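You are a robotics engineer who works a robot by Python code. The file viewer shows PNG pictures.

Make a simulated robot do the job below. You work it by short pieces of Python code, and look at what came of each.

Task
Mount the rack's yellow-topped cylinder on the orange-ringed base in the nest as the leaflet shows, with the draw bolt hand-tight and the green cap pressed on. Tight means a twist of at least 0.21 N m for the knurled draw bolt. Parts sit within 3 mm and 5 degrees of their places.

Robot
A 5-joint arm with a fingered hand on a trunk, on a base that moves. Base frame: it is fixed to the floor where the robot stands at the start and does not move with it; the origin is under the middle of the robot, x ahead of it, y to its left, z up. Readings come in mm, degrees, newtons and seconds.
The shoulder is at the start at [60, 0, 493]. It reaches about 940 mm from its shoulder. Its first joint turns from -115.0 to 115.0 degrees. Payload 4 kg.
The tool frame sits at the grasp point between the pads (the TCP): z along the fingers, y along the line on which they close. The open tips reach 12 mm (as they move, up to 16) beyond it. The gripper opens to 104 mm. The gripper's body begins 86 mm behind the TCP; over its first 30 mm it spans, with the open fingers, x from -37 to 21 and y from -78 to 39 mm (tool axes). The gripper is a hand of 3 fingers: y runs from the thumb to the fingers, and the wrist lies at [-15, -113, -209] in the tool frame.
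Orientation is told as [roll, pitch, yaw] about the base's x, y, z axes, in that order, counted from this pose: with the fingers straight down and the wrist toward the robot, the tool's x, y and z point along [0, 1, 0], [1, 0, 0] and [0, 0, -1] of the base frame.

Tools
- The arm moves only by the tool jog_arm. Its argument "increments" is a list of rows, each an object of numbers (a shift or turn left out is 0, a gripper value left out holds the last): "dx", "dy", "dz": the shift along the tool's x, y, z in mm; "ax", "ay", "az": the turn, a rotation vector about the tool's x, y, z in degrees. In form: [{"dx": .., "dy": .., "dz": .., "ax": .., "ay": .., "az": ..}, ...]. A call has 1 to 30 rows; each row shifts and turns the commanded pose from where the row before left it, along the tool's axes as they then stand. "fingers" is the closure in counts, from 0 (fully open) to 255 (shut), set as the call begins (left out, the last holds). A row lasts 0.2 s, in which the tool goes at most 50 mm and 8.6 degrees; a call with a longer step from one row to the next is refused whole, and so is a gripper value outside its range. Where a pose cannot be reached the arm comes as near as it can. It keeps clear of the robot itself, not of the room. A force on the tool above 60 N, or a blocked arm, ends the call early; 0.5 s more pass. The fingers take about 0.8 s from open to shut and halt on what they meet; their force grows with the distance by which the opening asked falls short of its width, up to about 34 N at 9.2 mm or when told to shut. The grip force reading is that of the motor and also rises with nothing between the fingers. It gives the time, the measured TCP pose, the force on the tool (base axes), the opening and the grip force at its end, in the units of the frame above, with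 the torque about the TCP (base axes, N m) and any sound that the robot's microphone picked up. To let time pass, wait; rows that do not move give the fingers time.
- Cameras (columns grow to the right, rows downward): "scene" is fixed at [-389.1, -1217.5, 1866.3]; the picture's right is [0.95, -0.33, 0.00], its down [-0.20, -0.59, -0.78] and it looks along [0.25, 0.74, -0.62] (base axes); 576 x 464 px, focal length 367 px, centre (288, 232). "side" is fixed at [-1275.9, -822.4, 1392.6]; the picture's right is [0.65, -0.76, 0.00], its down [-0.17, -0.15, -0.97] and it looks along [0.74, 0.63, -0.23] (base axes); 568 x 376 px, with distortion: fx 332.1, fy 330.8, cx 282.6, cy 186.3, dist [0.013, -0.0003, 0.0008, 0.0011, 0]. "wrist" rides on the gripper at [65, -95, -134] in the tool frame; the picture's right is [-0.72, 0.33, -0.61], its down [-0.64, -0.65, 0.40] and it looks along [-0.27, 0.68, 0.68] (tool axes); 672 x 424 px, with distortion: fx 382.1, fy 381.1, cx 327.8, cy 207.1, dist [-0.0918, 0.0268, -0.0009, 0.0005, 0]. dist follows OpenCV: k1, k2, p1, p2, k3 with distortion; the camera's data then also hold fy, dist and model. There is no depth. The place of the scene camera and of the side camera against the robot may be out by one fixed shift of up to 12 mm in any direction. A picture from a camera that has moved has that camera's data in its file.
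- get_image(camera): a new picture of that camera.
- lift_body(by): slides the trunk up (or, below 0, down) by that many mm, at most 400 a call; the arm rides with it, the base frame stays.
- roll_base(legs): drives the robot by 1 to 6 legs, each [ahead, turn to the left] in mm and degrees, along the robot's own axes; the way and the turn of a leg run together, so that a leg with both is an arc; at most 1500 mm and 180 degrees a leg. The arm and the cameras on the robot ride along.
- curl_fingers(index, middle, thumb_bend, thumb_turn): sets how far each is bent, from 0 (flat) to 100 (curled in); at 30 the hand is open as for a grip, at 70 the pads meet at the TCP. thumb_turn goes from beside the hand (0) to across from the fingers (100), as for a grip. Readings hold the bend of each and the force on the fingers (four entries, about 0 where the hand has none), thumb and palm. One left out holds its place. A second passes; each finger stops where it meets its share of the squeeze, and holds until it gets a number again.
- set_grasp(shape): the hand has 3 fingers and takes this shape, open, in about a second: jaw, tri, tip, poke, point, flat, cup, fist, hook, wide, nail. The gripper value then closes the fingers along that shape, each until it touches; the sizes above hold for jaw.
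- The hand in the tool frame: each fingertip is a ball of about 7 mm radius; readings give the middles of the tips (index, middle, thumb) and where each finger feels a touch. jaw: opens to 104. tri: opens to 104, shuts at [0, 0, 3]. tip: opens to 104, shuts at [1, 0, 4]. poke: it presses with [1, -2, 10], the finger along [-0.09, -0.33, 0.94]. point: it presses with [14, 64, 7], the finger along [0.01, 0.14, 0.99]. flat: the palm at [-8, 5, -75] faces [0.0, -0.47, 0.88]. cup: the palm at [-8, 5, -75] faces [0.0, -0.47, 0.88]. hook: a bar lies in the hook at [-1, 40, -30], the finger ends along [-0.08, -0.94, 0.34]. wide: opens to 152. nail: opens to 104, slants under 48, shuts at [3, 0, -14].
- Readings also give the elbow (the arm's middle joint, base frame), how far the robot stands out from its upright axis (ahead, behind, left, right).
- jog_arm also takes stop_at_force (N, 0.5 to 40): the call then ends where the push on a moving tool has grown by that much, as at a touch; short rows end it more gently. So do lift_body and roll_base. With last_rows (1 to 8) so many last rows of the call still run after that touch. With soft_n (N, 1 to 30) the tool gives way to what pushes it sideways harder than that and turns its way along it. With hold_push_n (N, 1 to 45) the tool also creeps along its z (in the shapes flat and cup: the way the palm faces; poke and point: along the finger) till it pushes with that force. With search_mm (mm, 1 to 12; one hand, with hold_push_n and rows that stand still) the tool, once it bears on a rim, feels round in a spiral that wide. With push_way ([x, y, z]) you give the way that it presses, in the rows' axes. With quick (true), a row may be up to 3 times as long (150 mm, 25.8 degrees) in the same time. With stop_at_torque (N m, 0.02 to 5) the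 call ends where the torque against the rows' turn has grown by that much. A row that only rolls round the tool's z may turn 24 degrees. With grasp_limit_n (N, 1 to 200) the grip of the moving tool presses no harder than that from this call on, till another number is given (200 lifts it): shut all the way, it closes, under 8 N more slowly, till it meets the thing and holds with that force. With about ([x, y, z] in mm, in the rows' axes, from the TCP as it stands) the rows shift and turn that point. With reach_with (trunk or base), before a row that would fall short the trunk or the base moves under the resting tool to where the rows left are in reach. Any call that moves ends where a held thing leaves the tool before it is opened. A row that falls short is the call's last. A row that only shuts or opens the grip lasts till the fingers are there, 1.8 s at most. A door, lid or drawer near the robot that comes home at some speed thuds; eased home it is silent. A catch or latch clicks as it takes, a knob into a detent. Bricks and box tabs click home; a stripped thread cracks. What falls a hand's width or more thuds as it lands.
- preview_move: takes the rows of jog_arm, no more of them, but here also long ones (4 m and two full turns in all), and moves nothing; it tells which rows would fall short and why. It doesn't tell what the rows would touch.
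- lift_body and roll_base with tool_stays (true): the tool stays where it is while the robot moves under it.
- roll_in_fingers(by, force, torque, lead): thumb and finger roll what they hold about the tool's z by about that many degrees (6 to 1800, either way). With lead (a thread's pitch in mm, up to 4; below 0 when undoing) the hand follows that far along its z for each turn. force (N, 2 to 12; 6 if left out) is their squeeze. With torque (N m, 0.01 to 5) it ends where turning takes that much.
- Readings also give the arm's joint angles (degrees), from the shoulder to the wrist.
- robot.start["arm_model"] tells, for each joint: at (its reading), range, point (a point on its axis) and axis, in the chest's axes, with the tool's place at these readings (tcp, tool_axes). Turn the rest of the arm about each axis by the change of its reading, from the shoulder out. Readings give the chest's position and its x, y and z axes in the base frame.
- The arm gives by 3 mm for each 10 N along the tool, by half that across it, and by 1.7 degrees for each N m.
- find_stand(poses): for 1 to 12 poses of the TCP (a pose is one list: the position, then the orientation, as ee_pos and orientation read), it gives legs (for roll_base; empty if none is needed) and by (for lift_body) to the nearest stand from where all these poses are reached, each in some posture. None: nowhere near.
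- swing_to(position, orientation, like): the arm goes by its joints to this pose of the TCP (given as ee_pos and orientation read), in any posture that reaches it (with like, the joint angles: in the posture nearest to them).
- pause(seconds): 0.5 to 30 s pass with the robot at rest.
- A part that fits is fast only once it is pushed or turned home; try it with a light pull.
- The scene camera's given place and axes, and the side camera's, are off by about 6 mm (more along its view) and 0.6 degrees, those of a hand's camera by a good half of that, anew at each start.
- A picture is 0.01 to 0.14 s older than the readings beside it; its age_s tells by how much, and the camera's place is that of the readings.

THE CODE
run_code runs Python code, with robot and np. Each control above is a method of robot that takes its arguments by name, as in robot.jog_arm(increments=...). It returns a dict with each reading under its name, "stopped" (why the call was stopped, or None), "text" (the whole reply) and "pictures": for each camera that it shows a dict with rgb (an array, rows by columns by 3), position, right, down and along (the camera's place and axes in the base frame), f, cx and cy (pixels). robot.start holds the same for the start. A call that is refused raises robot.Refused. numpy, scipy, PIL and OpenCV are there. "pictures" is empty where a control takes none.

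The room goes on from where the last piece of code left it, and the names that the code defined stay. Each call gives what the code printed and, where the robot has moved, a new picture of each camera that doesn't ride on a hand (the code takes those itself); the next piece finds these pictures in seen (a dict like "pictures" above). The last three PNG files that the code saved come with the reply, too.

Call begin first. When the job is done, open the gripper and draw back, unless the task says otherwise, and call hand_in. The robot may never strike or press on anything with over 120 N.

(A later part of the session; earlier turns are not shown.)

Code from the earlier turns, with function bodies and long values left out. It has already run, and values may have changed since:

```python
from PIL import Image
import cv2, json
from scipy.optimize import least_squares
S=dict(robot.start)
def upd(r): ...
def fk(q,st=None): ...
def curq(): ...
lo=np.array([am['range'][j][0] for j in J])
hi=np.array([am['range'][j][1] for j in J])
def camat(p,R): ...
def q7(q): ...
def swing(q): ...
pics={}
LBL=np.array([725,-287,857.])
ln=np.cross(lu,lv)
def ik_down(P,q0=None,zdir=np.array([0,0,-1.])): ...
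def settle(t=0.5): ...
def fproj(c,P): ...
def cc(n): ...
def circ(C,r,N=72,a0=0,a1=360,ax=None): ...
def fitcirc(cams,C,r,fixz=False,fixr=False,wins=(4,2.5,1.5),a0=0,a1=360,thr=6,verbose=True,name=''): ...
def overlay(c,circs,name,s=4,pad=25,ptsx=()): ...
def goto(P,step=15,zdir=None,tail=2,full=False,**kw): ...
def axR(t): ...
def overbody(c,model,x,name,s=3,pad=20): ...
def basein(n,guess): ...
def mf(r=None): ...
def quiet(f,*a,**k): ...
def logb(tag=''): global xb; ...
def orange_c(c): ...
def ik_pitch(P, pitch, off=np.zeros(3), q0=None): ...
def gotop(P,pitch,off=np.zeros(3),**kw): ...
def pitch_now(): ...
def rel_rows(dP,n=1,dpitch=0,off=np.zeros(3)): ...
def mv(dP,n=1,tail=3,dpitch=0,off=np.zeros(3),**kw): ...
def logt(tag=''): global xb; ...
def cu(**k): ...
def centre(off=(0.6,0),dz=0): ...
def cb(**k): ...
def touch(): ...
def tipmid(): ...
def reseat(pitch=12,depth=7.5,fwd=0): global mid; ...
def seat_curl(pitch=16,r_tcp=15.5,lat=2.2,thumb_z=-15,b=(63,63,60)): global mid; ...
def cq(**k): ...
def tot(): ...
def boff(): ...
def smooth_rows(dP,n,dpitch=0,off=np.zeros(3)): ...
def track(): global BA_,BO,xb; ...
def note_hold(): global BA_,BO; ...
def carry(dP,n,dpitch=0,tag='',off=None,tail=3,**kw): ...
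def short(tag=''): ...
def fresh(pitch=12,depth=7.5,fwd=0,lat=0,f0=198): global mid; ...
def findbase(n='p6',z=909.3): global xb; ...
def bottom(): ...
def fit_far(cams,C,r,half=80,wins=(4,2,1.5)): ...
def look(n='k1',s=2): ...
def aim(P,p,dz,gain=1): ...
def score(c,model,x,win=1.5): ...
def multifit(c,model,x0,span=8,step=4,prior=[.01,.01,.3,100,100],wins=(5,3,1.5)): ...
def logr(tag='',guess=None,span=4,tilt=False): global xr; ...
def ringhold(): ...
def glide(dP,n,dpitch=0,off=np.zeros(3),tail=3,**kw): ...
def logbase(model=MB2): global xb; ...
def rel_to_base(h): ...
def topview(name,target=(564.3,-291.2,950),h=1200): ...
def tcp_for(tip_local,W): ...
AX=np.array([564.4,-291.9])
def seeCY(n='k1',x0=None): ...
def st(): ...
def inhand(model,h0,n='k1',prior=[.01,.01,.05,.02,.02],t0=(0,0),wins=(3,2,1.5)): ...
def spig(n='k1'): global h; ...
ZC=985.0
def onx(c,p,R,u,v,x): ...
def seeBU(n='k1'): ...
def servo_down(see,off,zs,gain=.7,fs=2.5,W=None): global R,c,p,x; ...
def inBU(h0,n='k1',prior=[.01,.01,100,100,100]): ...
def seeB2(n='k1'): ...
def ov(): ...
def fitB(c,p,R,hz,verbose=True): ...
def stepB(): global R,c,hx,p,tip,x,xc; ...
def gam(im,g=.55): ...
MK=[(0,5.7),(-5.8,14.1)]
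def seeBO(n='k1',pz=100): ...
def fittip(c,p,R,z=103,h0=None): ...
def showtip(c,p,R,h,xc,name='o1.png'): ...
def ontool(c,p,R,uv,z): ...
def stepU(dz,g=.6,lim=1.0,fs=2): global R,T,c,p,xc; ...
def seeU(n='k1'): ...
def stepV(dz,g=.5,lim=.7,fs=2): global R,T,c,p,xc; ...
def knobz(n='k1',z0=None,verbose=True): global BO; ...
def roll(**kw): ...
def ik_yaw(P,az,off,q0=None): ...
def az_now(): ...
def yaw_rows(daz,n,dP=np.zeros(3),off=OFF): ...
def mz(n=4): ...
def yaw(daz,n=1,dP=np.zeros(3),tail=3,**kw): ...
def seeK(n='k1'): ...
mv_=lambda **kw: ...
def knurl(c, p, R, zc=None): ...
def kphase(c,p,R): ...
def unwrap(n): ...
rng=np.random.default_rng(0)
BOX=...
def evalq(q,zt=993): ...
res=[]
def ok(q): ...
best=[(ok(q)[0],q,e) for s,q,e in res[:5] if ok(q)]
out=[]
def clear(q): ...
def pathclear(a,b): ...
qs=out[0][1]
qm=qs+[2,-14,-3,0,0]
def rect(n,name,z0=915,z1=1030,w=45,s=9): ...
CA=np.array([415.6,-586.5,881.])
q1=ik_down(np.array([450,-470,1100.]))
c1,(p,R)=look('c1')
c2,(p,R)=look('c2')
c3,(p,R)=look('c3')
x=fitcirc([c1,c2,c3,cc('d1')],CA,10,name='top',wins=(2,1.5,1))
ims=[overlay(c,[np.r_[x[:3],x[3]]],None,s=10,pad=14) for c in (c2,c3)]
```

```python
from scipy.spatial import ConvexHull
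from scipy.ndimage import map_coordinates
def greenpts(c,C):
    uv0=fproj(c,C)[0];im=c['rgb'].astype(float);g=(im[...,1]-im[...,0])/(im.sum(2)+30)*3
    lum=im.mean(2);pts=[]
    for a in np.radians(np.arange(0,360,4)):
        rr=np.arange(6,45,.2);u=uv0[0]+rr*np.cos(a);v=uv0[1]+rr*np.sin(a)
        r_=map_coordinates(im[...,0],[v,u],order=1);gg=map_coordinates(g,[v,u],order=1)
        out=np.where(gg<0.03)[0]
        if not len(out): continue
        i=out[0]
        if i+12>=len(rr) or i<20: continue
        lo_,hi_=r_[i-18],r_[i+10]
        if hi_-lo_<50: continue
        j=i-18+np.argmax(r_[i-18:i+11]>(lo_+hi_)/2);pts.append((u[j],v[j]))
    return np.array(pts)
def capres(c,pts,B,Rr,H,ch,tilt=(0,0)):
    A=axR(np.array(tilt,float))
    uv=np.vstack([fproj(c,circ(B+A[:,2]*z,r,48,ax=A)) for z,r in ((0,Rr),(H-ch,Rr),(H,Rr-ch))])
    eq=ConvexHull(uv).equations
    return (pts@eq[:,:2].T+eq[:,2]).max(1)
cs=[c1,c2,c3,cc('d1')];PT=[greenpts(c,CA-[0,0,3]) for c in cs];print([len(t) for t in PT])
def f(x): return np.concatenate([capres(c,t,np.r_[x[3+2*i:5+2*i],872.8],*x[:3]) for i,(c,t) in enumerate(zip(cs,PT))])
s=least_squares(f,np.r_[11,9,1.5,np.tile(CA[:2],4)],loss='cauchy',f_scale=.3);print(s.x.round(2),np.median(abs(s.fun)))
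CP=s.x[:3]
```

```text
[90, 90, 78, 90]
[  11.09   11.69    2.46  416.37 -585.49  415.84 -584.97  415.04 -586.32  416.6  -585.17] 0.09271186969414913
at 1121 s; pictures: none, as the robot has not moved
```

```python
CB=np.array([415.8,-585.8,872.8])
def fitcap(c,B0,zfix=True,tilt0=(0,0),ftilt=False):
    pts=greenpts(c,B0+[0,0,6])
    def f(x): return np.r_[capres(c,pts,np.r_[x[:2],B0[2]],*CP,tilt=x[2:4]),(x[2:4]-tilt0)*(.03 if ftilt else 100)]
    s=least_squares(f,np.r_[B0[:2],tilt0],loss='cauchy',f_scale=.3)
    return np.r_[s.x[:2],B0[2],s.x[2:4]],np.median(abs(s.fun)),len(pts)
def seeCA(n='k1'):
    c,(p,R)=look(n);x,m,k=fitcap(c,CB);x[2]+=7.5
    print('p',p.round(1),'pitch %.1f'%pitch_now(),'cap',x[:2].round(1),'in tool',((x[:3]-p)@R).round(1),'mad %.2f'%m,k,mf(),touch())
    return c,p,R,x
glide([0,0,-10],4,dpitch=1.8);mv_(fingers=172)
c,p,R,x=seeCA()
def capstep(dz,g=.5,lim=.7):
    global c,p,R,x
    e=x[:2]-(p+R@np.array([2.5,-.8,-14]))[:2]
    mv(np.r_[np.clip(e*g,-lim,lim),dz],n=max(1,int(abs(dz)/3)),stop_at_force=2);s=S['stopped'];settle()
    c,p,R,x=seeCA()
    return bool(s) or bool(touch())
for z in (884,876,871):
    if capstep(z-p[2],.7,3): break
for i in range(8):
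    if capstep(-1.2): break
st()
```

```text
p [ 416.  -587.   895.3] pitch 1.7 cap [ 415.9 -586. ] in tool [ 0.4 -1.4 14.9] mad 0.08 71 [-0.08  0.15 -0.02] []
p [ 414.3 -588.1  884.2] pitch 1.7 cap [ 414.7 -585.9] in tool [ 1.4 -1.8  3.8] mad 0.10 73 [-0.03  0.24  0.25] []
p [ 414.7 -588.5  875.1] pitch 1.7 cap [ 415.1 -585.4] in tool [ 1.9 -2.5 -5.3] mad 0.18 76 [-0.19 -0.01  0.26] []
p [ 414.4 -588.6  870.9] pitch 1.7 cap [ 415.7 -586.2] in tool [ 2.4 -1.2 -9.4] mad 0.14 79 [-0.13  0.38 -0.14] []
p [ 413.6 -587.5  870.5] pitch 1.7 cap [ 414.8 -585.7] in tool [ 2.  -0.7 -9.8] mad 0.17 76 [0.04 0.01 0.29] []
p [ 413.7 -588.2  868.9] pitch 1.7 cap [ 415.  -585.8] in tool [  2.2  -1.2 -11.5] mad 0.14 70 [ 0.   -0.26  0.17] []
p [ 412.7 -587.4  867.8] pitch 1.7 cap [ 414.9 -585.4] in tool [  2.9  -0.3 -12.5] mad 0.20 69 [ 0.08  0.03 -0.16] []
p [ 413.2 -588.   868.1] pitch 1.6 cap [ 415.3 -587.1] in tool [  2.3   0.5 -12.2] mad 0.13 69 [-0.36 -0.1   0.36] ['touch: [-, -, [-0.8, -26.1, -7.3]]']
  p [413.1, -588.1, 868.6] F [-0.36 -0.1   0.36] M [0.01, -0.02, 0.03] gap 33.8 ['finger forces: [0.0, 0.0, 0.1, 0.1, 1.7, 0.1]', 'fingertips: [[2.6, 24.2, -14.1], [-8.8, -3.8, -47.8], [2.5, -24.5, -15.7]]', 'touch: [-, -, [-0.8, -26.1, -7.3]]'] None
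at 1135 s; pictures: scene, side, k1.png
```

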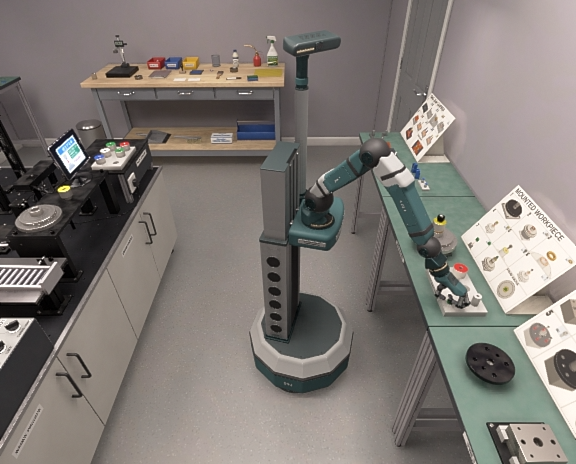

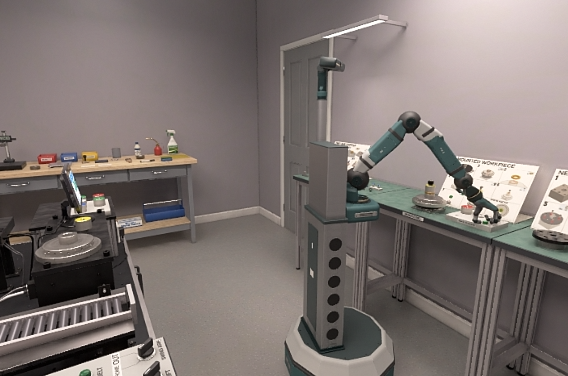

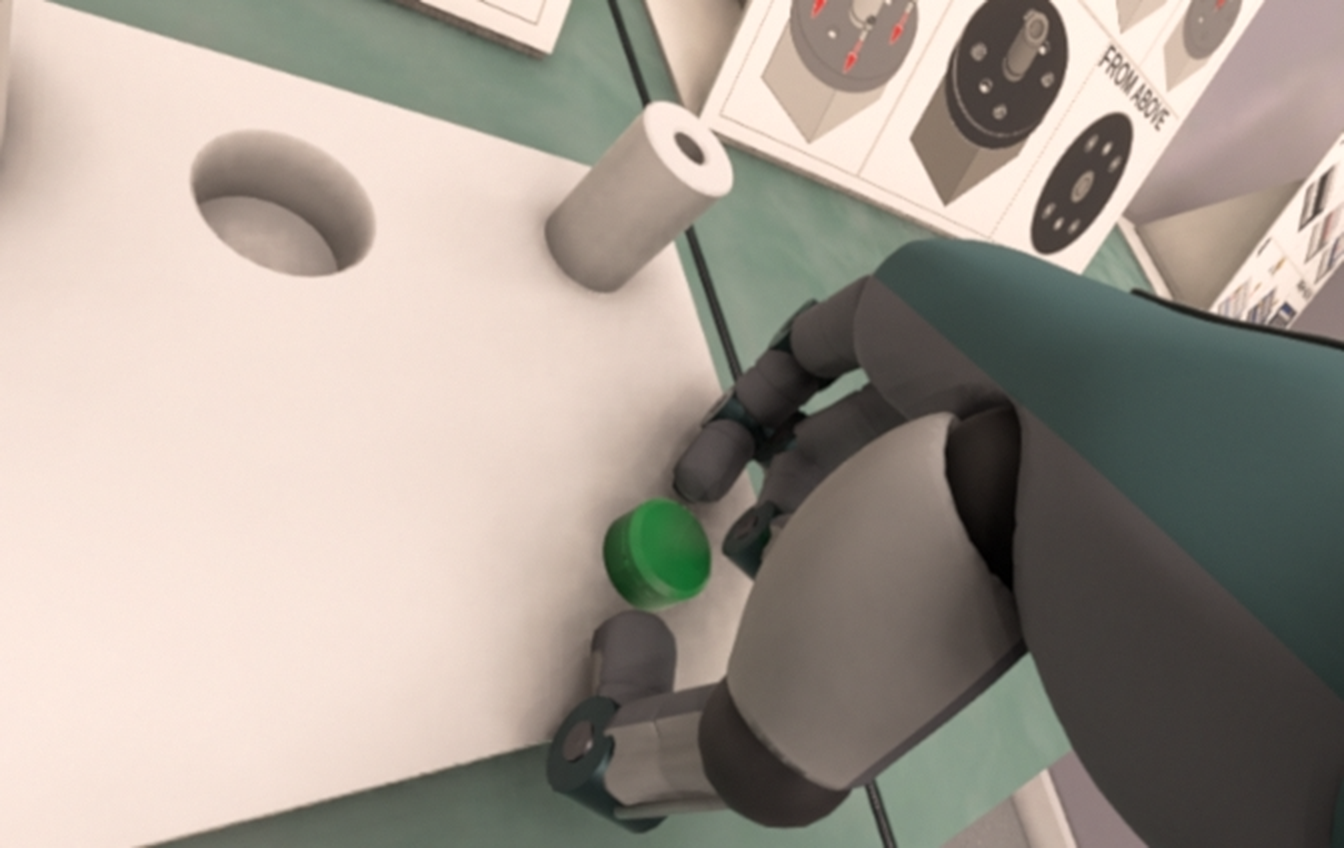

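```python
r=upd(robot.jog_arm(increments=[{}]*4,hold_push_n=5));st()
c,p,R,x=seeCA()
r=upd(robot.jog_arm(increments=[{}]*6,fingers=255,grasp_limit_n=4,hold_push_n=5));st()
c,p,R,x=seeCA('cg')
def capuv(c):
    im=c['rgb'].astype(float);m=((im[...,1]-im[...,0])/(im.sum(2)+30)*3>0.35);m[:235]=0;m[320:]=0;m[:,:290]=0;m[:,370:]=0
    v,u=np.nonzero(m);return np.round([u.mean(),v.mean(),len(u)],1)
print(capuv(c))
glide([0,0,5.5],3);st();c,(p,R)=look('k1');print(p,capuv(c))
settle(3);st();c,(p,R)=look('k1');print(p,capuv(c))
Image.fromarray(np.hstack([gam(pics[n]['rgb'][220:330,275:385],.7) for n in ('cg','k1')])).resize((1440,720),Image.BICUBIC).save('o1.png')
```

```text
p [413.2, -587.9, 868.2] F [-0.67  0.16  3.47] M [0.08, 0.07, 0.01] gap 33.8 ['finger forces: [0.0, 0.0, 0.0, 0.0, 4.2, 0.0]', 'fingertips: [[2.6, 24.2, -14.1], [-8.8, -3.8, -47.8], [2.5, -24.5, -15.7]]', 'touch: [-, -, [-0.8, -26.4, -8.0]]'] None
p [ 413.3 -587.8  867.6] pitch 1.6 cap [ 415.3 -586.9] in tool [  2.2   0.5 -12.7] mad 0.10 68 [-0.67  0.16  3.47] ['touch: [-, -, [-0.8, -26.4, -8.0]]']
  p [413.8, -587.8, 866.5] F [-1.39  0.91  4.63] M [0.07, 0.03, 0.04] gap 17.6 ['finger forces: [5.5, 0.0, 0.1, 0.1, 8.8, 0.0]', 'fingertips: [[2.6, 15.1, -13.6], [-8.9, -2.3, -55.6], [1.3, -16.9, -15.9]]', 'touch: [[4.2, 9.6, -12.9], -, [1.0, -15.2, -12.0]]'] None
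p [ 414.  -587.8  866.6] pitch 1.8 cap [ 416.8 -585.8] in tool [  3.5  -0.  -13.7] mad 0.11 54 [-1.39  0.91  4.63] ['touch: [[4.2, 9.6, -12.9], -, [1.0, -15.2, -12.0]]']
[ 328.9  272.  1836. ]
  p [414.7, -588.4, 869.3] F [-0.34 -0.19 -0.03] M [0.03, 0.04, 0.03] gap 17.7 ['finger forces: [2.6, 0.0, 0.0, 0.0, 2.5, 0.0]', 'fingertips: [[2.9, 13.7, -13.7], [-9.1, -3.7, -54.1], [1.7, -18.5, -14.8]]', 'touch: [[4.8, 8.6, -14.7], -, [3.4, -13.4, -14.4]]'] None
[ 414.168 -588.902  868.865] [ 328.   274.5 1895. ]
  p [414.6, -588.4, 869.2] F [ 0.23  0.   -0.08] M [-0.01, 0.01, 0.04] gap 17.6 ['finger forces: [2.2, 0.0, 0.0, 0.0, 2.3, 0.0]', 'fingertips: [[3.2, 15.3, -12.4], [-9.1, -3.7, -54.1], [2.3, -18.0, -16.5]]', 'touch: [[4.5, 8.4, -14.1], -, [2.3, -12.0, -13.8]]'] None
[ 414.067 -588.904  868.817] [ 328.   273.9 1862. ]
at 1142 s; pictures: scene, side, cg.png, k1.png, o1.png
```

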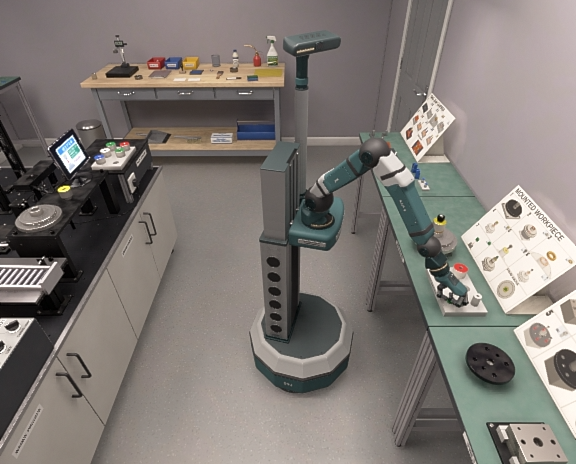

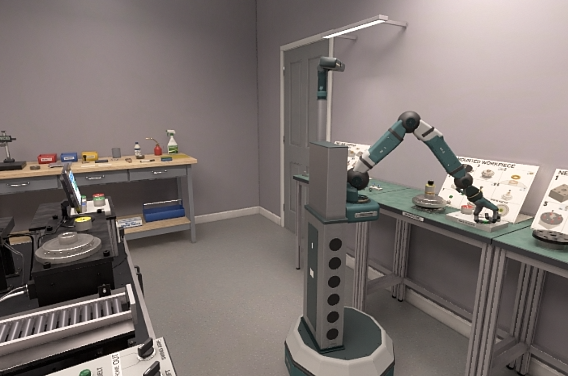

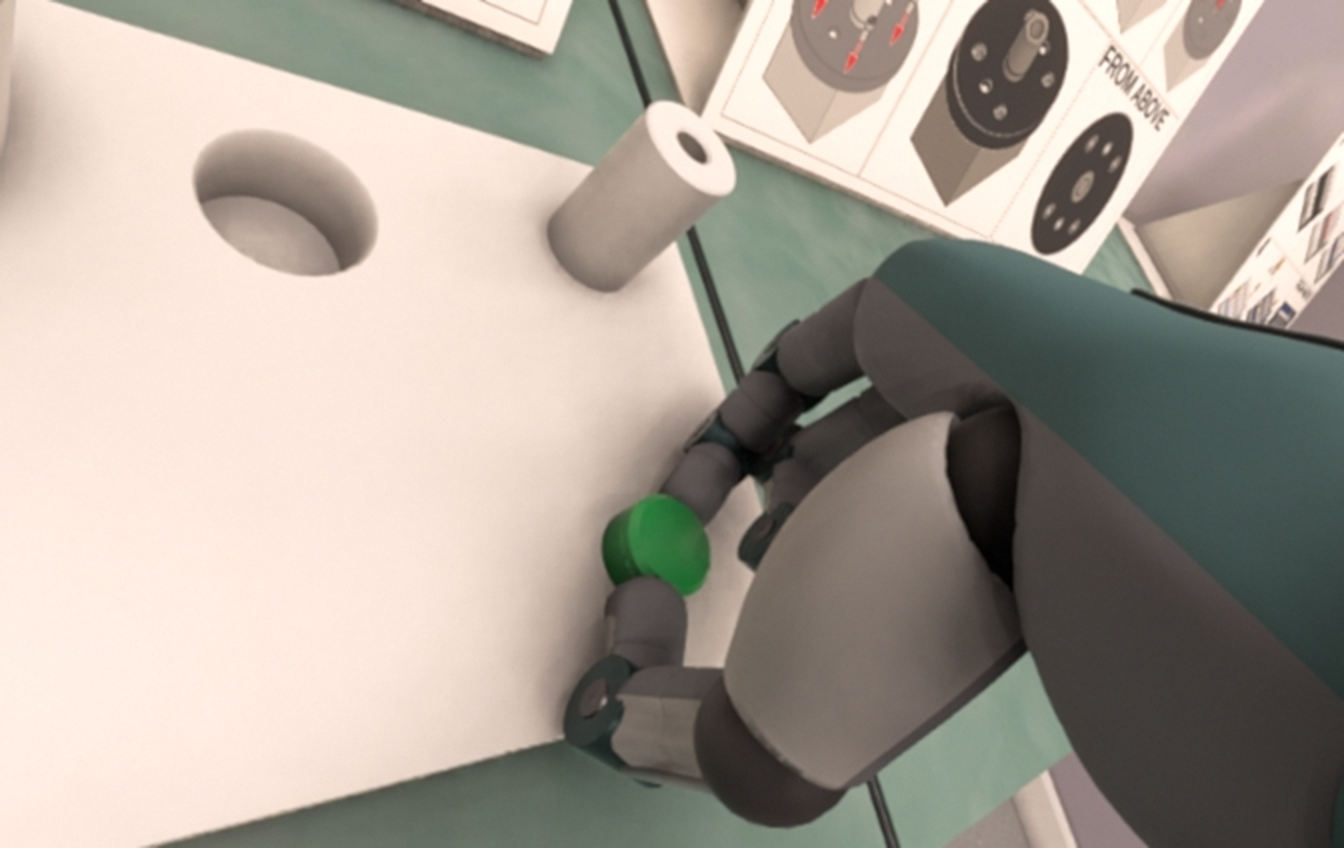

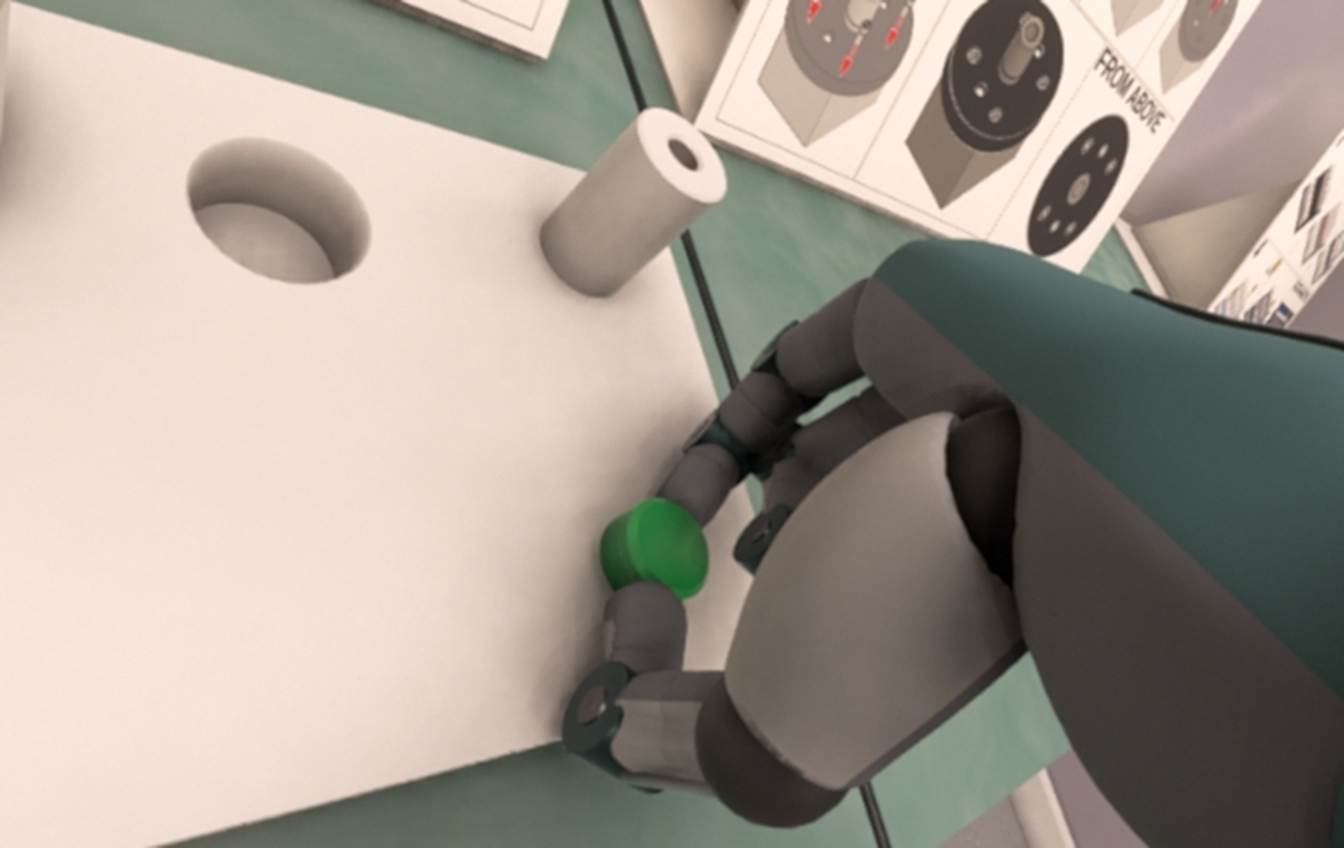

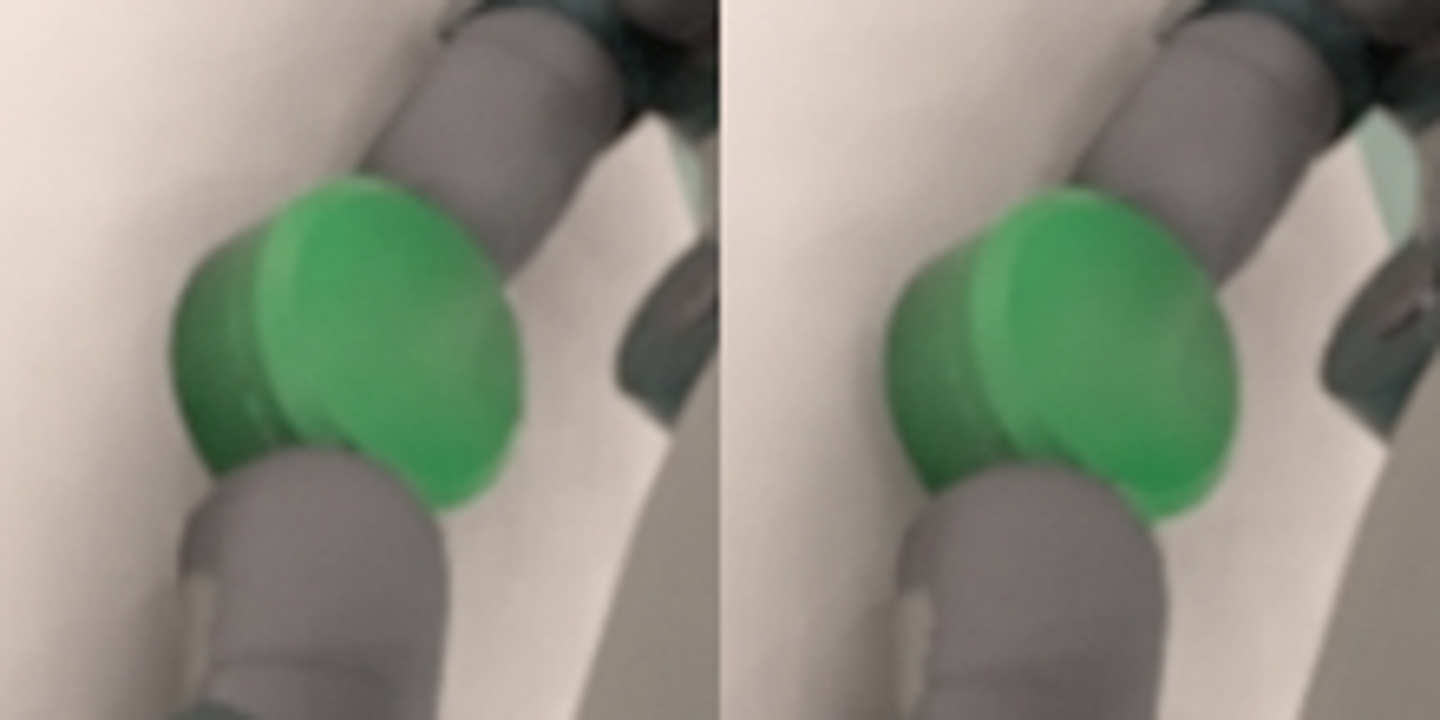

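```python
mv_(fingers=255,grasp_limit_n=6);st();c,(p,R)=look('k1');print(p,capuv(c))
glide([0,0,3],2);st();c,(p,R)=look('k1');print(p,capuv(c))
for d in ([12,35,0],[-12,-35,0],[12,35,0]):
    glide(d,7);st();c,(p,R)=look('k1');print(p,capuv(c))
    if S['stopped'] or S['finger_gap']<14: break
Image.fromarray(np.hstack([gam(pics[n]['rgb'][220:330,275:385],.7) for n in ('cg','k1')])).resize((1440,720),Image.BICUBIC).save('o1.png')
```

```text
p [414.6, -588.4, 869.2] F [ 0.05  0.15 -0.22] M [0.0, 0.03, 0.02] gap 17.6 ['finger forces: [2.2, 0.1, 0.0, 0.0, 2.3, 0.1]', 'fingertips: [[3.2, 15.3, -12.4], [-9.1, -3.7, -54.1], [2.3, -18.0, -16.5]]', 'touch: [[4.2, 9.3, -13.6], -, [3.0, -12.0, -13.7]]'] None
[ 414.067 -588.904  868.817] [ 327.9  273.9 1857. ]
  p [412.2, -589.1, 873.3] F [ 0.08  0.01 -0.49] M [0.0, 0.02, 0.0] gap 17.6 ['finger forces: [2.2, 0.0, 0.1, 0.1, 2.3, 0.0]', 'fingertips: [[3.2, 15.3, -12.4], [-9.1, -3.7, -54.1], [2.3, -18.0, -16.5]]', 'touch: [[3.8, 9.4, -14.6], -, [2.3, -12.2, -13.9]]'] None
[ 412.564 -587.605  872.983] [ 327.8  273.9 1874. ]
  p [425.4, -554.5, 870.8] F [ 0.18  0.21 -0.31] M [0.03, -0.02, 0.0] gap 17.6 ['finger forces: [2.2, 0.1, 0.0, 0.1, 2.3, 0.1]', 'fingertips: [[3.2, 15.3, -12.4], [-9.1, -3.7, -54.1], [2.3, -18.0, -16.5]]', 'touch: [[4.6, 9.0, -14.0], -, [2.9, -12.1, -13.2]]'] None
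[ 425.702 -553.567  871.227] [ 328.4  274.1 1808. ]
  p [414.1, -588.0, 872.0] F [0.15 0.2  0.03] M [0.0, 0.02, 0.03] gap 17.3 ['finger forces: [2.9, 0.0, 0.0, 0.0, 3.0, 0.0]', 'fingertips: [[3.0, 14.3, -12.2], [-8.7, -4.0, -52.6], [2.3, -18.0, -16.5]]', 'touch: [[4.2, 8.6, -14.4], -, [3.1, -12.9, -12.1]]'] None
[ 414.228 -587.927  873.309] [ 327.4  273.9 1898. ]
  p [424.8, -553.4, 871.4] F [-0.49  0.34 -0.02] M [0.0, -0.01, 0.02] gap 17.2 ['finger forces: [2.8, 0.0, 0.1, 0.1, 2.7, 0.0]', 'fingertips: [[3.0, 14.3, -12.2], [-8.7, -4.0, -52.6], [2.3, -18.0, -16.5]]', 'touch: [[4.1, 9.3, -13.9], -, [2.8, -12.9, -13.0]]'] None
[ 424.51  -552.906  871.215] [ 327.9  273.8 1837. ]
at 1151 s; pictures: scene, side, k1.png, o1.png
```

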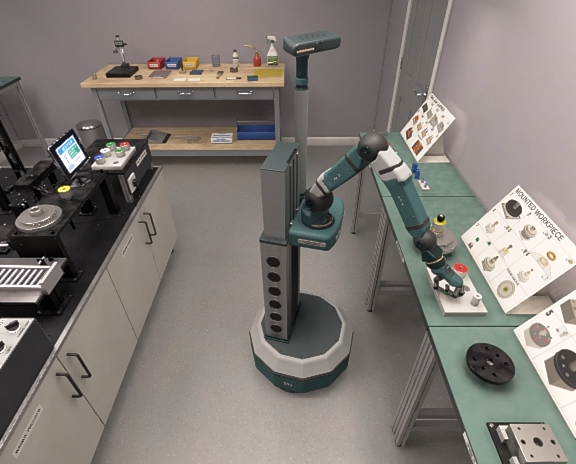

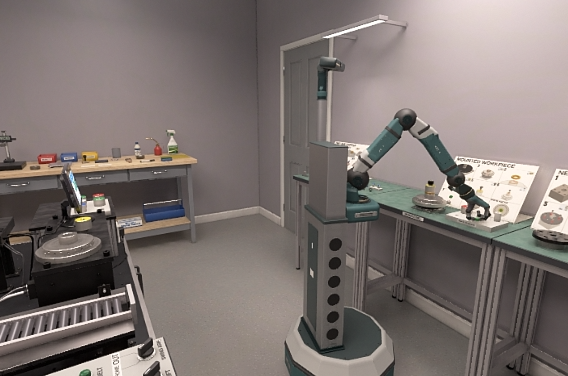

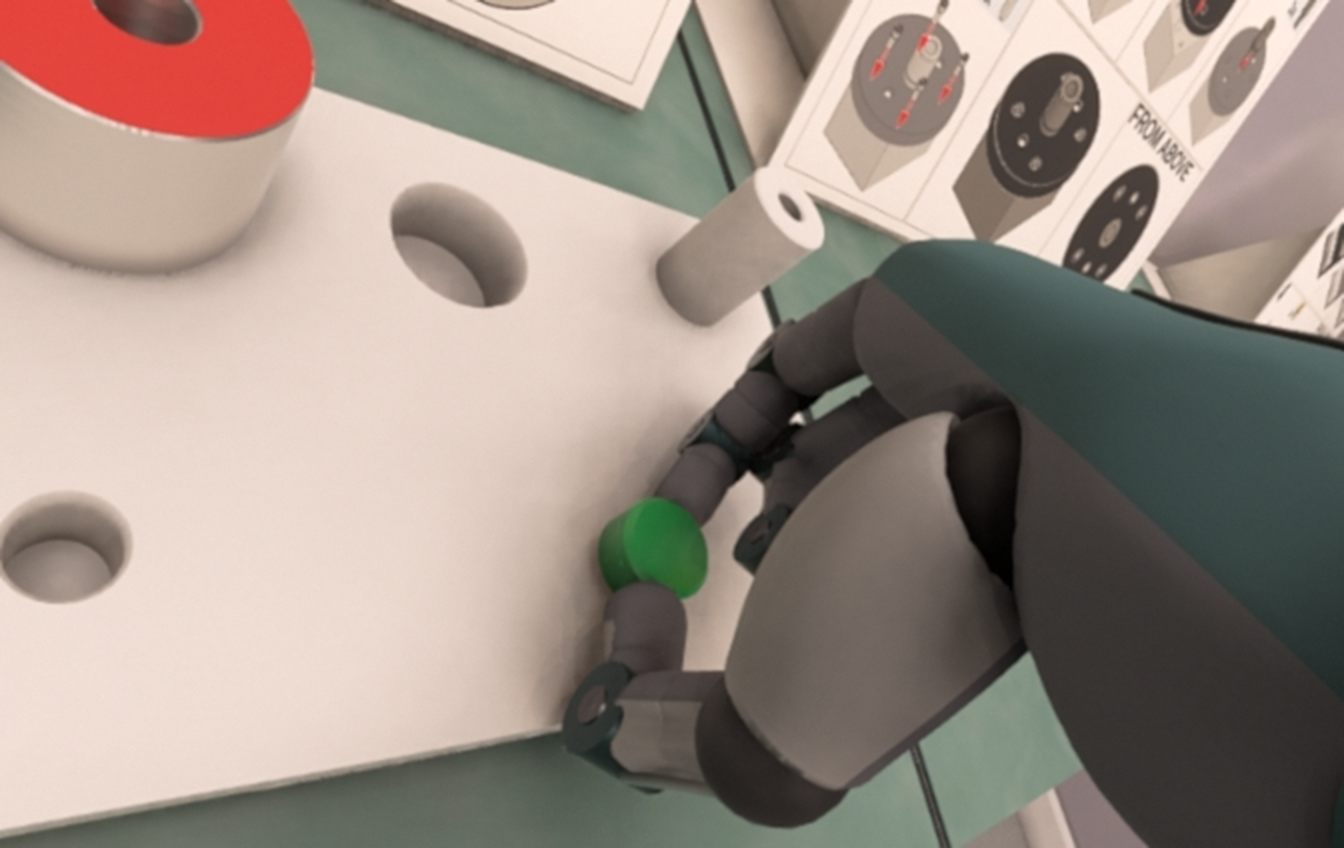

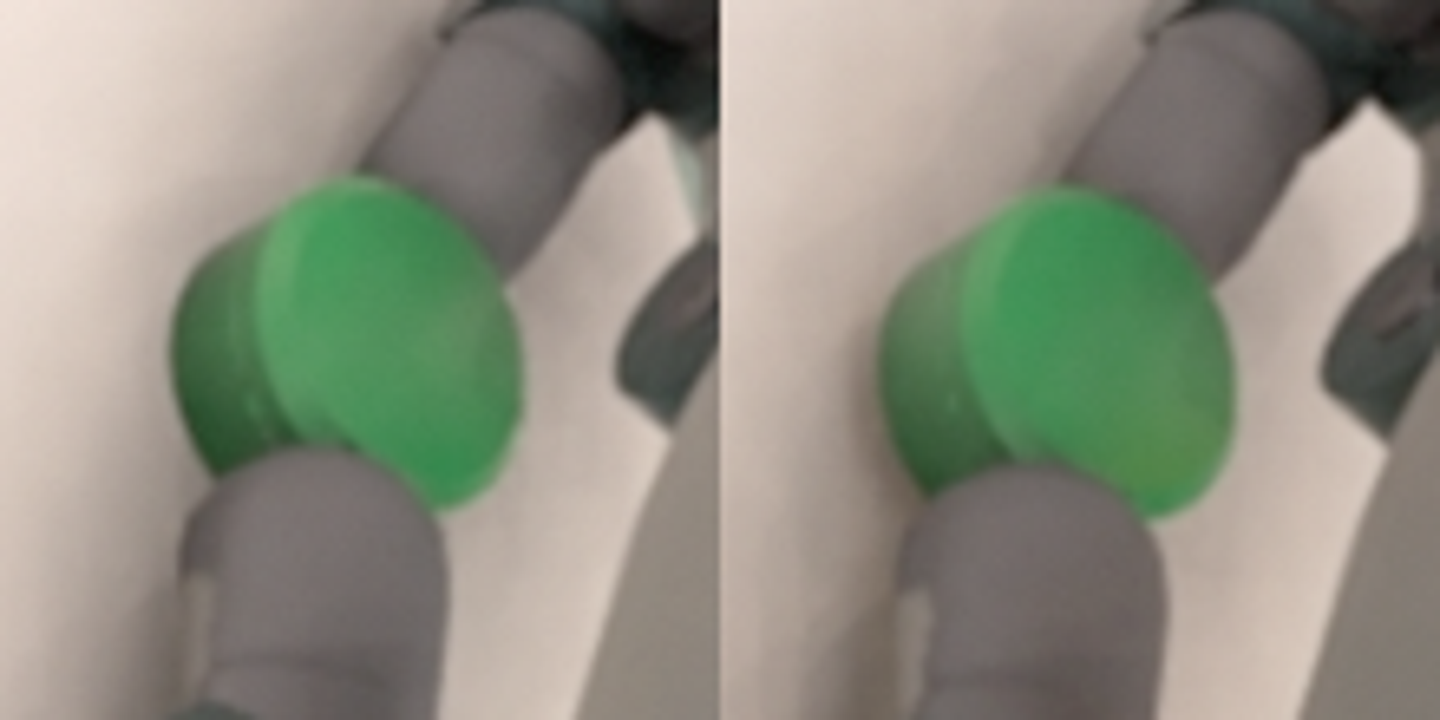

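```python
hc=np.array([3.2,-1.0,-6.0])   # cap's underside centre in the tool
def incap(n='k1',verbose=True,hz=-6.0):
    c,(p,R)=look(n)
    pts=greenpts2(c,p+R@np.array([3,-1,-12.]))
    def f(x): return np.r_[capres(c,pts,p+R@np.r_[x[:2],hz],*CP,tilt=x[2:4]),x[2:4]*.02]
    s=least_squares(f,[3,-1,0,0],loss='cauchy',f_scale=.25)
    h=np.r_[s.x[:2],hz];ax=axR(s.x[2:4])[:,2]
    if verbose: print('   p',p.round(1),'h',h.round(2),'axis in tool',(ax@R).round(3),'world',ax.round(3),'mad %.2f'%np.median(abs(s.fun)),len(pts),capuv(c))
    return c,p,R,h,ax,pts
def greenpts2(c,C):
    # outline by colour, leaving out where the thumb hides the cap
    uv0=fproj(c,C)[0];im=c['rgb'].astype(float);g=im[...,1]-(im[...,0]+im[...,2])/2;pts=[]
    for a in np.r_[np.arange(-225,50,3)]:
        a=np.radians(a);rr=np.arange(10,40,.2);u=uv0[0]+rr*np.cos(a);v=uv0[1]+rr*np.sin(a)
        gg=map_coordinates(g,[v,u],order=1);r_=map_coordinates(im[...,0],[v,u],order=1)
        out=np.where(gg<14)[0]
        if not len(out) or out[0]<22 or out[0]+10>=len(rr): continue
        i=out[0];lo_,hi_=r_[i-20],r_[i+8]
        if hi_-lo_>50: j=i-20+np.argmax(r_[i-20:i+9]>(lo_+hi_)/2)
        else:
            lo_,hi_=gg[i-20],gg[i+8];j=i-20+np.argmax(gg[i-20:i+9]<(lo_+hi_)/2)
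        pts.append((u[j],v[j]))
    return np.array(pts)
c,p,R,h,ax,pts=incap()
for i in range(4):
    sg=1 if i%2==0 else -1
    glide(np.array([24,70,0])*sg+[0,0,873-p[2]],12);st();c,p,R,h,ax,pts=incap()
    if S['stopped'] or S['finger_gap']<14: break
def showcap(name='o1.png',extra=()):
    B=p+R@h;A=np.linalg.svd(ax[None])[2][[1,2,0]].T;A[:,2]=ax
    uv=np.vstack([fproj(c,circ(B+ax*z,r,60,ax=A)) for z,r in ((0,CP[0]),(CP[1]-CP[2],CP[0]))]+[fproj(c,circ(e[:3],e[3],60)) for e in extra])
    im=np.array(Image.fromarray(gam(c['rgb'][225:345,255:375],.6)).resize((960,960),Image.BICUBIC))
    for u,v in uv: cv2.circle(im,(int((u-255+.5)*8),int((v-225+.5)*8)),1,(0,0,255),-1)
    for u,v in pts: cv2.circle(im,(int((u-255+.5)*8),int((v-225+.5)*8)),1,(255,0,0),-1)
    Image.fromarray(im).save(name)
showcap()
```

```text
p [ 424.5 -552.9  871.2] h [ 3.58 -1.11 -6.  ] axis in tool [ 0.032 -0.006 -0.999] world [0.004 0.049 0.999] mad 0.12 92 [ 328.   273.8 1836. ]
  p [449.3, -482.6, 874.0] F [-0.26  0.1  -0.12] M [0.04, 0.01, -0.01] gap 16.5 ['finger forces: [2.8, 0.1, 0.0, 0.1, 2.8, 0.0]', 'fingertips: [[3.0, 13.2, -13.8], [-8.7, -4.0, -52.6], [3.0, -18.2, -15.1]]', 'touch: [[4.0, 8.8, -13.7], -, [3.5, -13.2, -13.5]]'] None
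   p [ 449.1 -482.6  874.2] h [ 4.35 -1.19 -6.  ] axis in tool [-0.008 -0.007 -1.   ] world [-0.037  0.027  0.999] mad 0.23 92 [ 326.9  272.9 1808. ]
  p [423.6, -553.8, 872.9] F [ 0.18 -0.01 -0.01] M [0.0, -0.01, 0.01] gap 16.9 ['finger forces: [3.0, 0.0, 0.0, 0.1, 3.0, 0.1]', 'fingertips: [[3.0, 13.2, -13.8], [-8.7, -4.0, -52.6], [1.5, -19.0, -15.8]]', 'touch: [[4.1, 8.8, -14.3], -, [3.0, -12.2, -14.4]]'] None
   p [ 424.6 -553.6  872.6] h [ 3.77 -0.95 -6.  ] axis in tool [ 0.019  0.01  -1.   ] world [0.001 0.029 1.   ] mad 0.16 92 [ 327.8  273.2 1805. ]
  p [448.3, -484.0, 872.6] F [-0.18  0.16  0.27] M [-0.02, -0.01, 0.0] gap 16.9 ['finger forces: [3.0, 0.1, 0.0, 0.1, 3.0, 0.0]', 'fingertips: [[3.0, 13.2, -13.8], [-8.7, -4.0, -52.6], [1.5, -19.0, -15.8]]', 'touch: [[4.3, 8.8, -14.0], -, [2.7, -11.8, -14.0]]'] None
   p [ 448.8 -482.7  872. ] h [ 3.87 -0.94 -6.  ] axis in tool [ 0.006  0.01  -1.   ] world [-0.014  0.021  1.   ] mad 0.19 92 [ 327.8  273.1 1807. ]
  p [425.7, -554.3, 873.1] F [ 0.15  0.28 -0.04] M [0.02, 0.04, 0.01] gap 16.9 ['finger forces: [2.9, 0.0, 0.1, 0.0, 3.0, 0.0]', 'fingertips: [[3.0, 13.2, -13.8], [-8.7, -4.0, -52.6], [1.5, -19.0, -15.8]]', 'touch: [[4.5, 9.1, -14.3], -, [2.9, -12.5, -14.2]]'] None
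   p [ 426.  -553.2  873.4] h [ 3.84 -0.96 -6.  ] axis in tool [ 0.021  0.005 -1.   ] world [0.001 0.034 0.999] mad 0.15 92 [ 327.5  273.2 1826. ]
at 1163 s; pictures: scene, side, k1.png, o1.png
```

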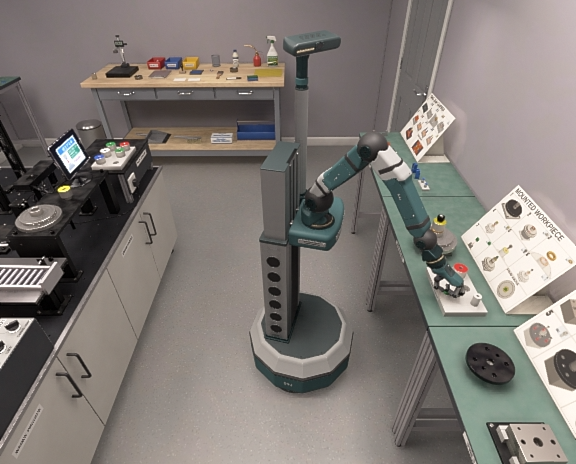

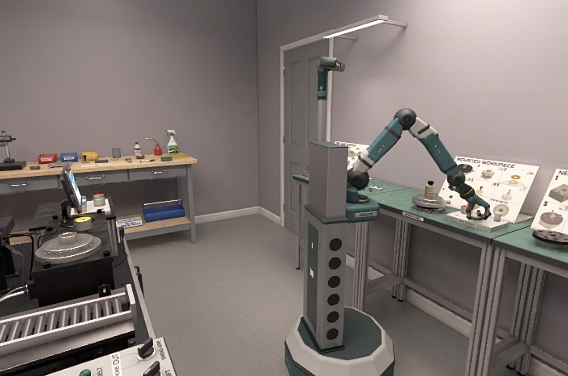

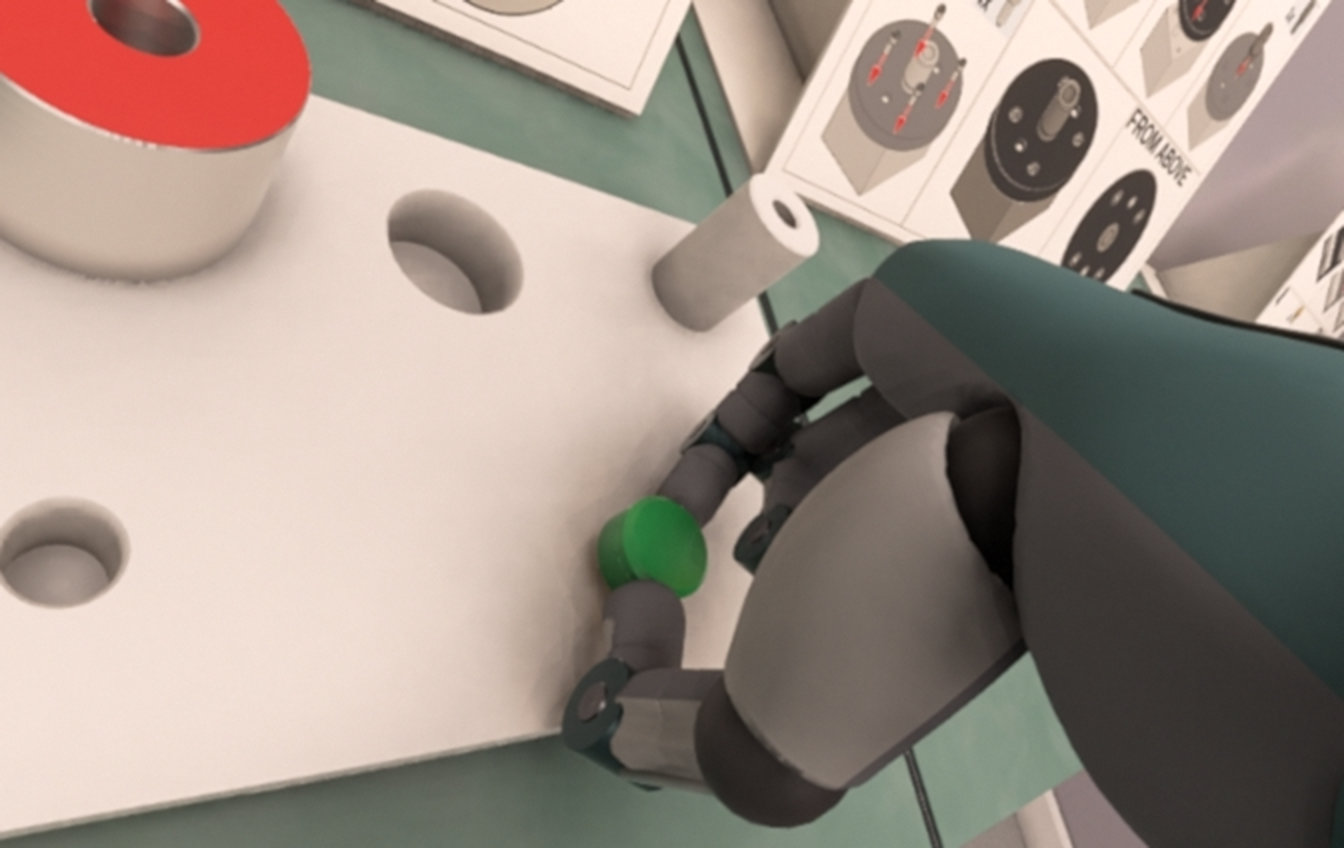

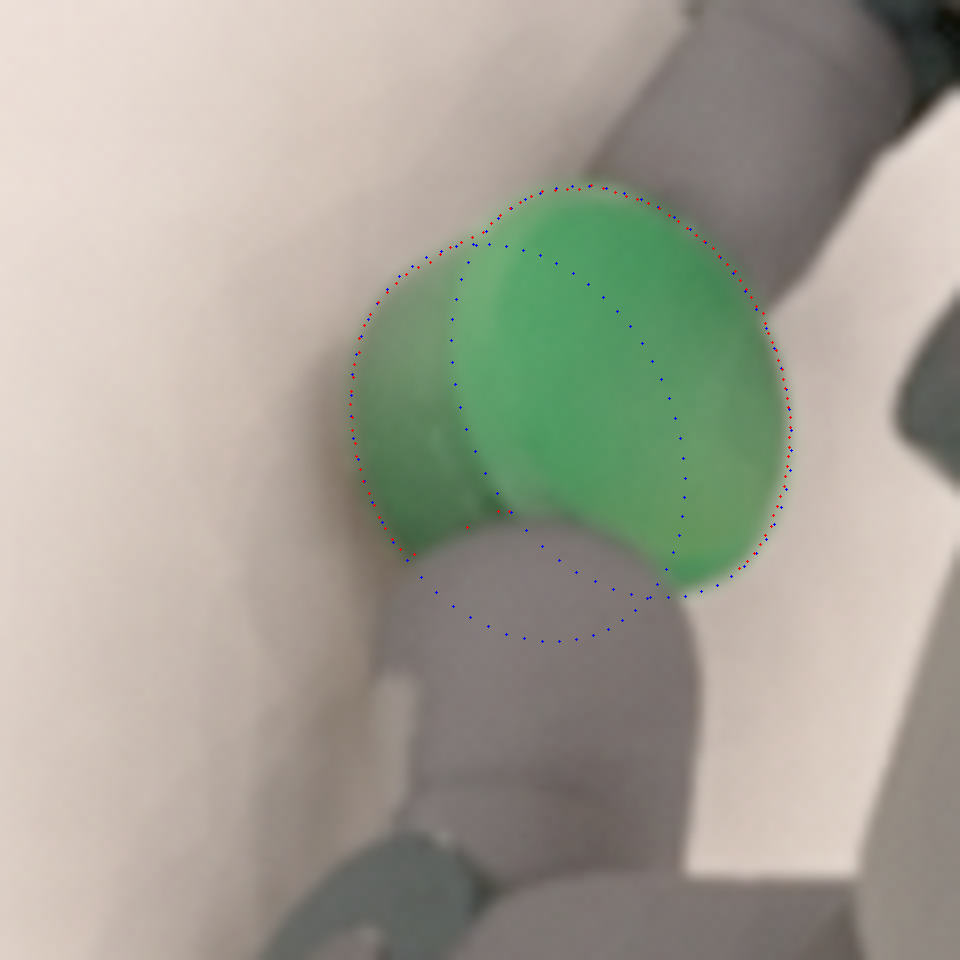

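```python
glide([10,30,80],12,dpitch=-pitch_now());st();c,p,R,h,ax,pts=incap(hz=-6.2)
assert not S['stopped'] and S['finger_gap']>15
glide([25,75,1040-p[2]],14);st();c,p,R,h,ax,pts=incap(hz=-6.2)
assert not S['stopped'] and S['finger_gap']>15
glide(np.r_[AX-(p+R@h)[:2],0],22,off=h);st();c,p,R,h,ax,pts=incap(hz=-6.2)
ZK=1014.4
s,xk=multifit(c,MK,np.r_[AX,ZK,0,0],span=2,step=2,prior=[.01,.01,100,100,100],wins=(2,1.5,1))
s,xc=multifit(c,[(0,24.7)],np.r_[AX,ZC,0,0],span=2,step=2,prior=[.01,.01,100,100,100],wins=(2,1.5,1))
print(xk,xc,p+R@h)
showcap(extra=[np.r_[xk[:3],5.7],np.r_[xk[:2],ZK-5.8,14.1]])
```

```text
p [434.9, -524.2, 955.1] F [ 0.3  -0.13 -0.08] M [-0.03, -0.04, 0.01] gap 16.9 ['finger forces: [3.0, 0.1, 0.0, 0.0, 2.9, 0.2]', 'fingertips: [[3.0, 13.2, -13.8], [-8.7, -4.0, -52.6], [1.5, -19.0, -15.8]]', 'touch: [[3.9, 8.8, -14.2], -, [2.8, -11.9, -14.0]]'] None
   p [ 434.4 -523.3  954.9] h [ 4.12 -1.14 -6.2 ] axis in tool [ 0.004  0.009 -1.   ] world [ 0.006 -0.009  1.   ] mad 0.14 92 [ 327.8  273.2 1819. ]
  p [459.2, -446.6, 1039.0] F [-0.13  0.33  0.12] M [0.0, -0.03, -0.01] gap 16.9 ['finger forces: [2.9, 0.0, 0.0, 0.0, 2.9, 0.1]', 'fingertips: [[3.0, 13.2, -13.8], [-8.7, -4.0, -52.6], [1.5, -19.0, -15.8]]', 'touch: [[4.3, 9.0, -14.0], -, [2.7, -12.2, -14.8]]'] None
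   p [ 459.5 -446.7 1039. ] h [ 4.1  -1.14 -6.2 ] axis in tool [ 0.01  0.01 -1.  ] world [ 0.008 -0.002  1.   ] mad 0.14 92 [ 327.1  273.  1867. ]
  p [564.7, -296.9, 1038.5] F [ 0.19 -0.1  -0.5 ] M [0.01, 0.01, 0.0] gap 16.9 ['finger forces: [2.8, 0.0, 0.1, 0.0, 2.8, 0.0]', 'fingertips: [[3.0, 13.2, -13.8], [-8.7, -4.0, -52.6], [1.5, -19.0, -15.8]]', 'touch: [[3.0, 9.5, -14.3], -, [2.9, -12.5, -15.1]]'] None
   p [ 564.9 -297.3 1038.8] h [ 4.09 -1.16 -6.2 ] axis in tool [-0.002  0.037 -0.999] world [ 0.024 -0.02   1.   ] mad 0.24 68 [ 326.4  273.2 1922. ]
[ 562.974 -290.319 1014.4     -0.      -0.   ] [ 563.06  -290.621  985.       0.      -0.   ] [ 565.73  -293.169 1045.004]
at 1175 s; pictures: scene, side, k1.png, o1.png
```

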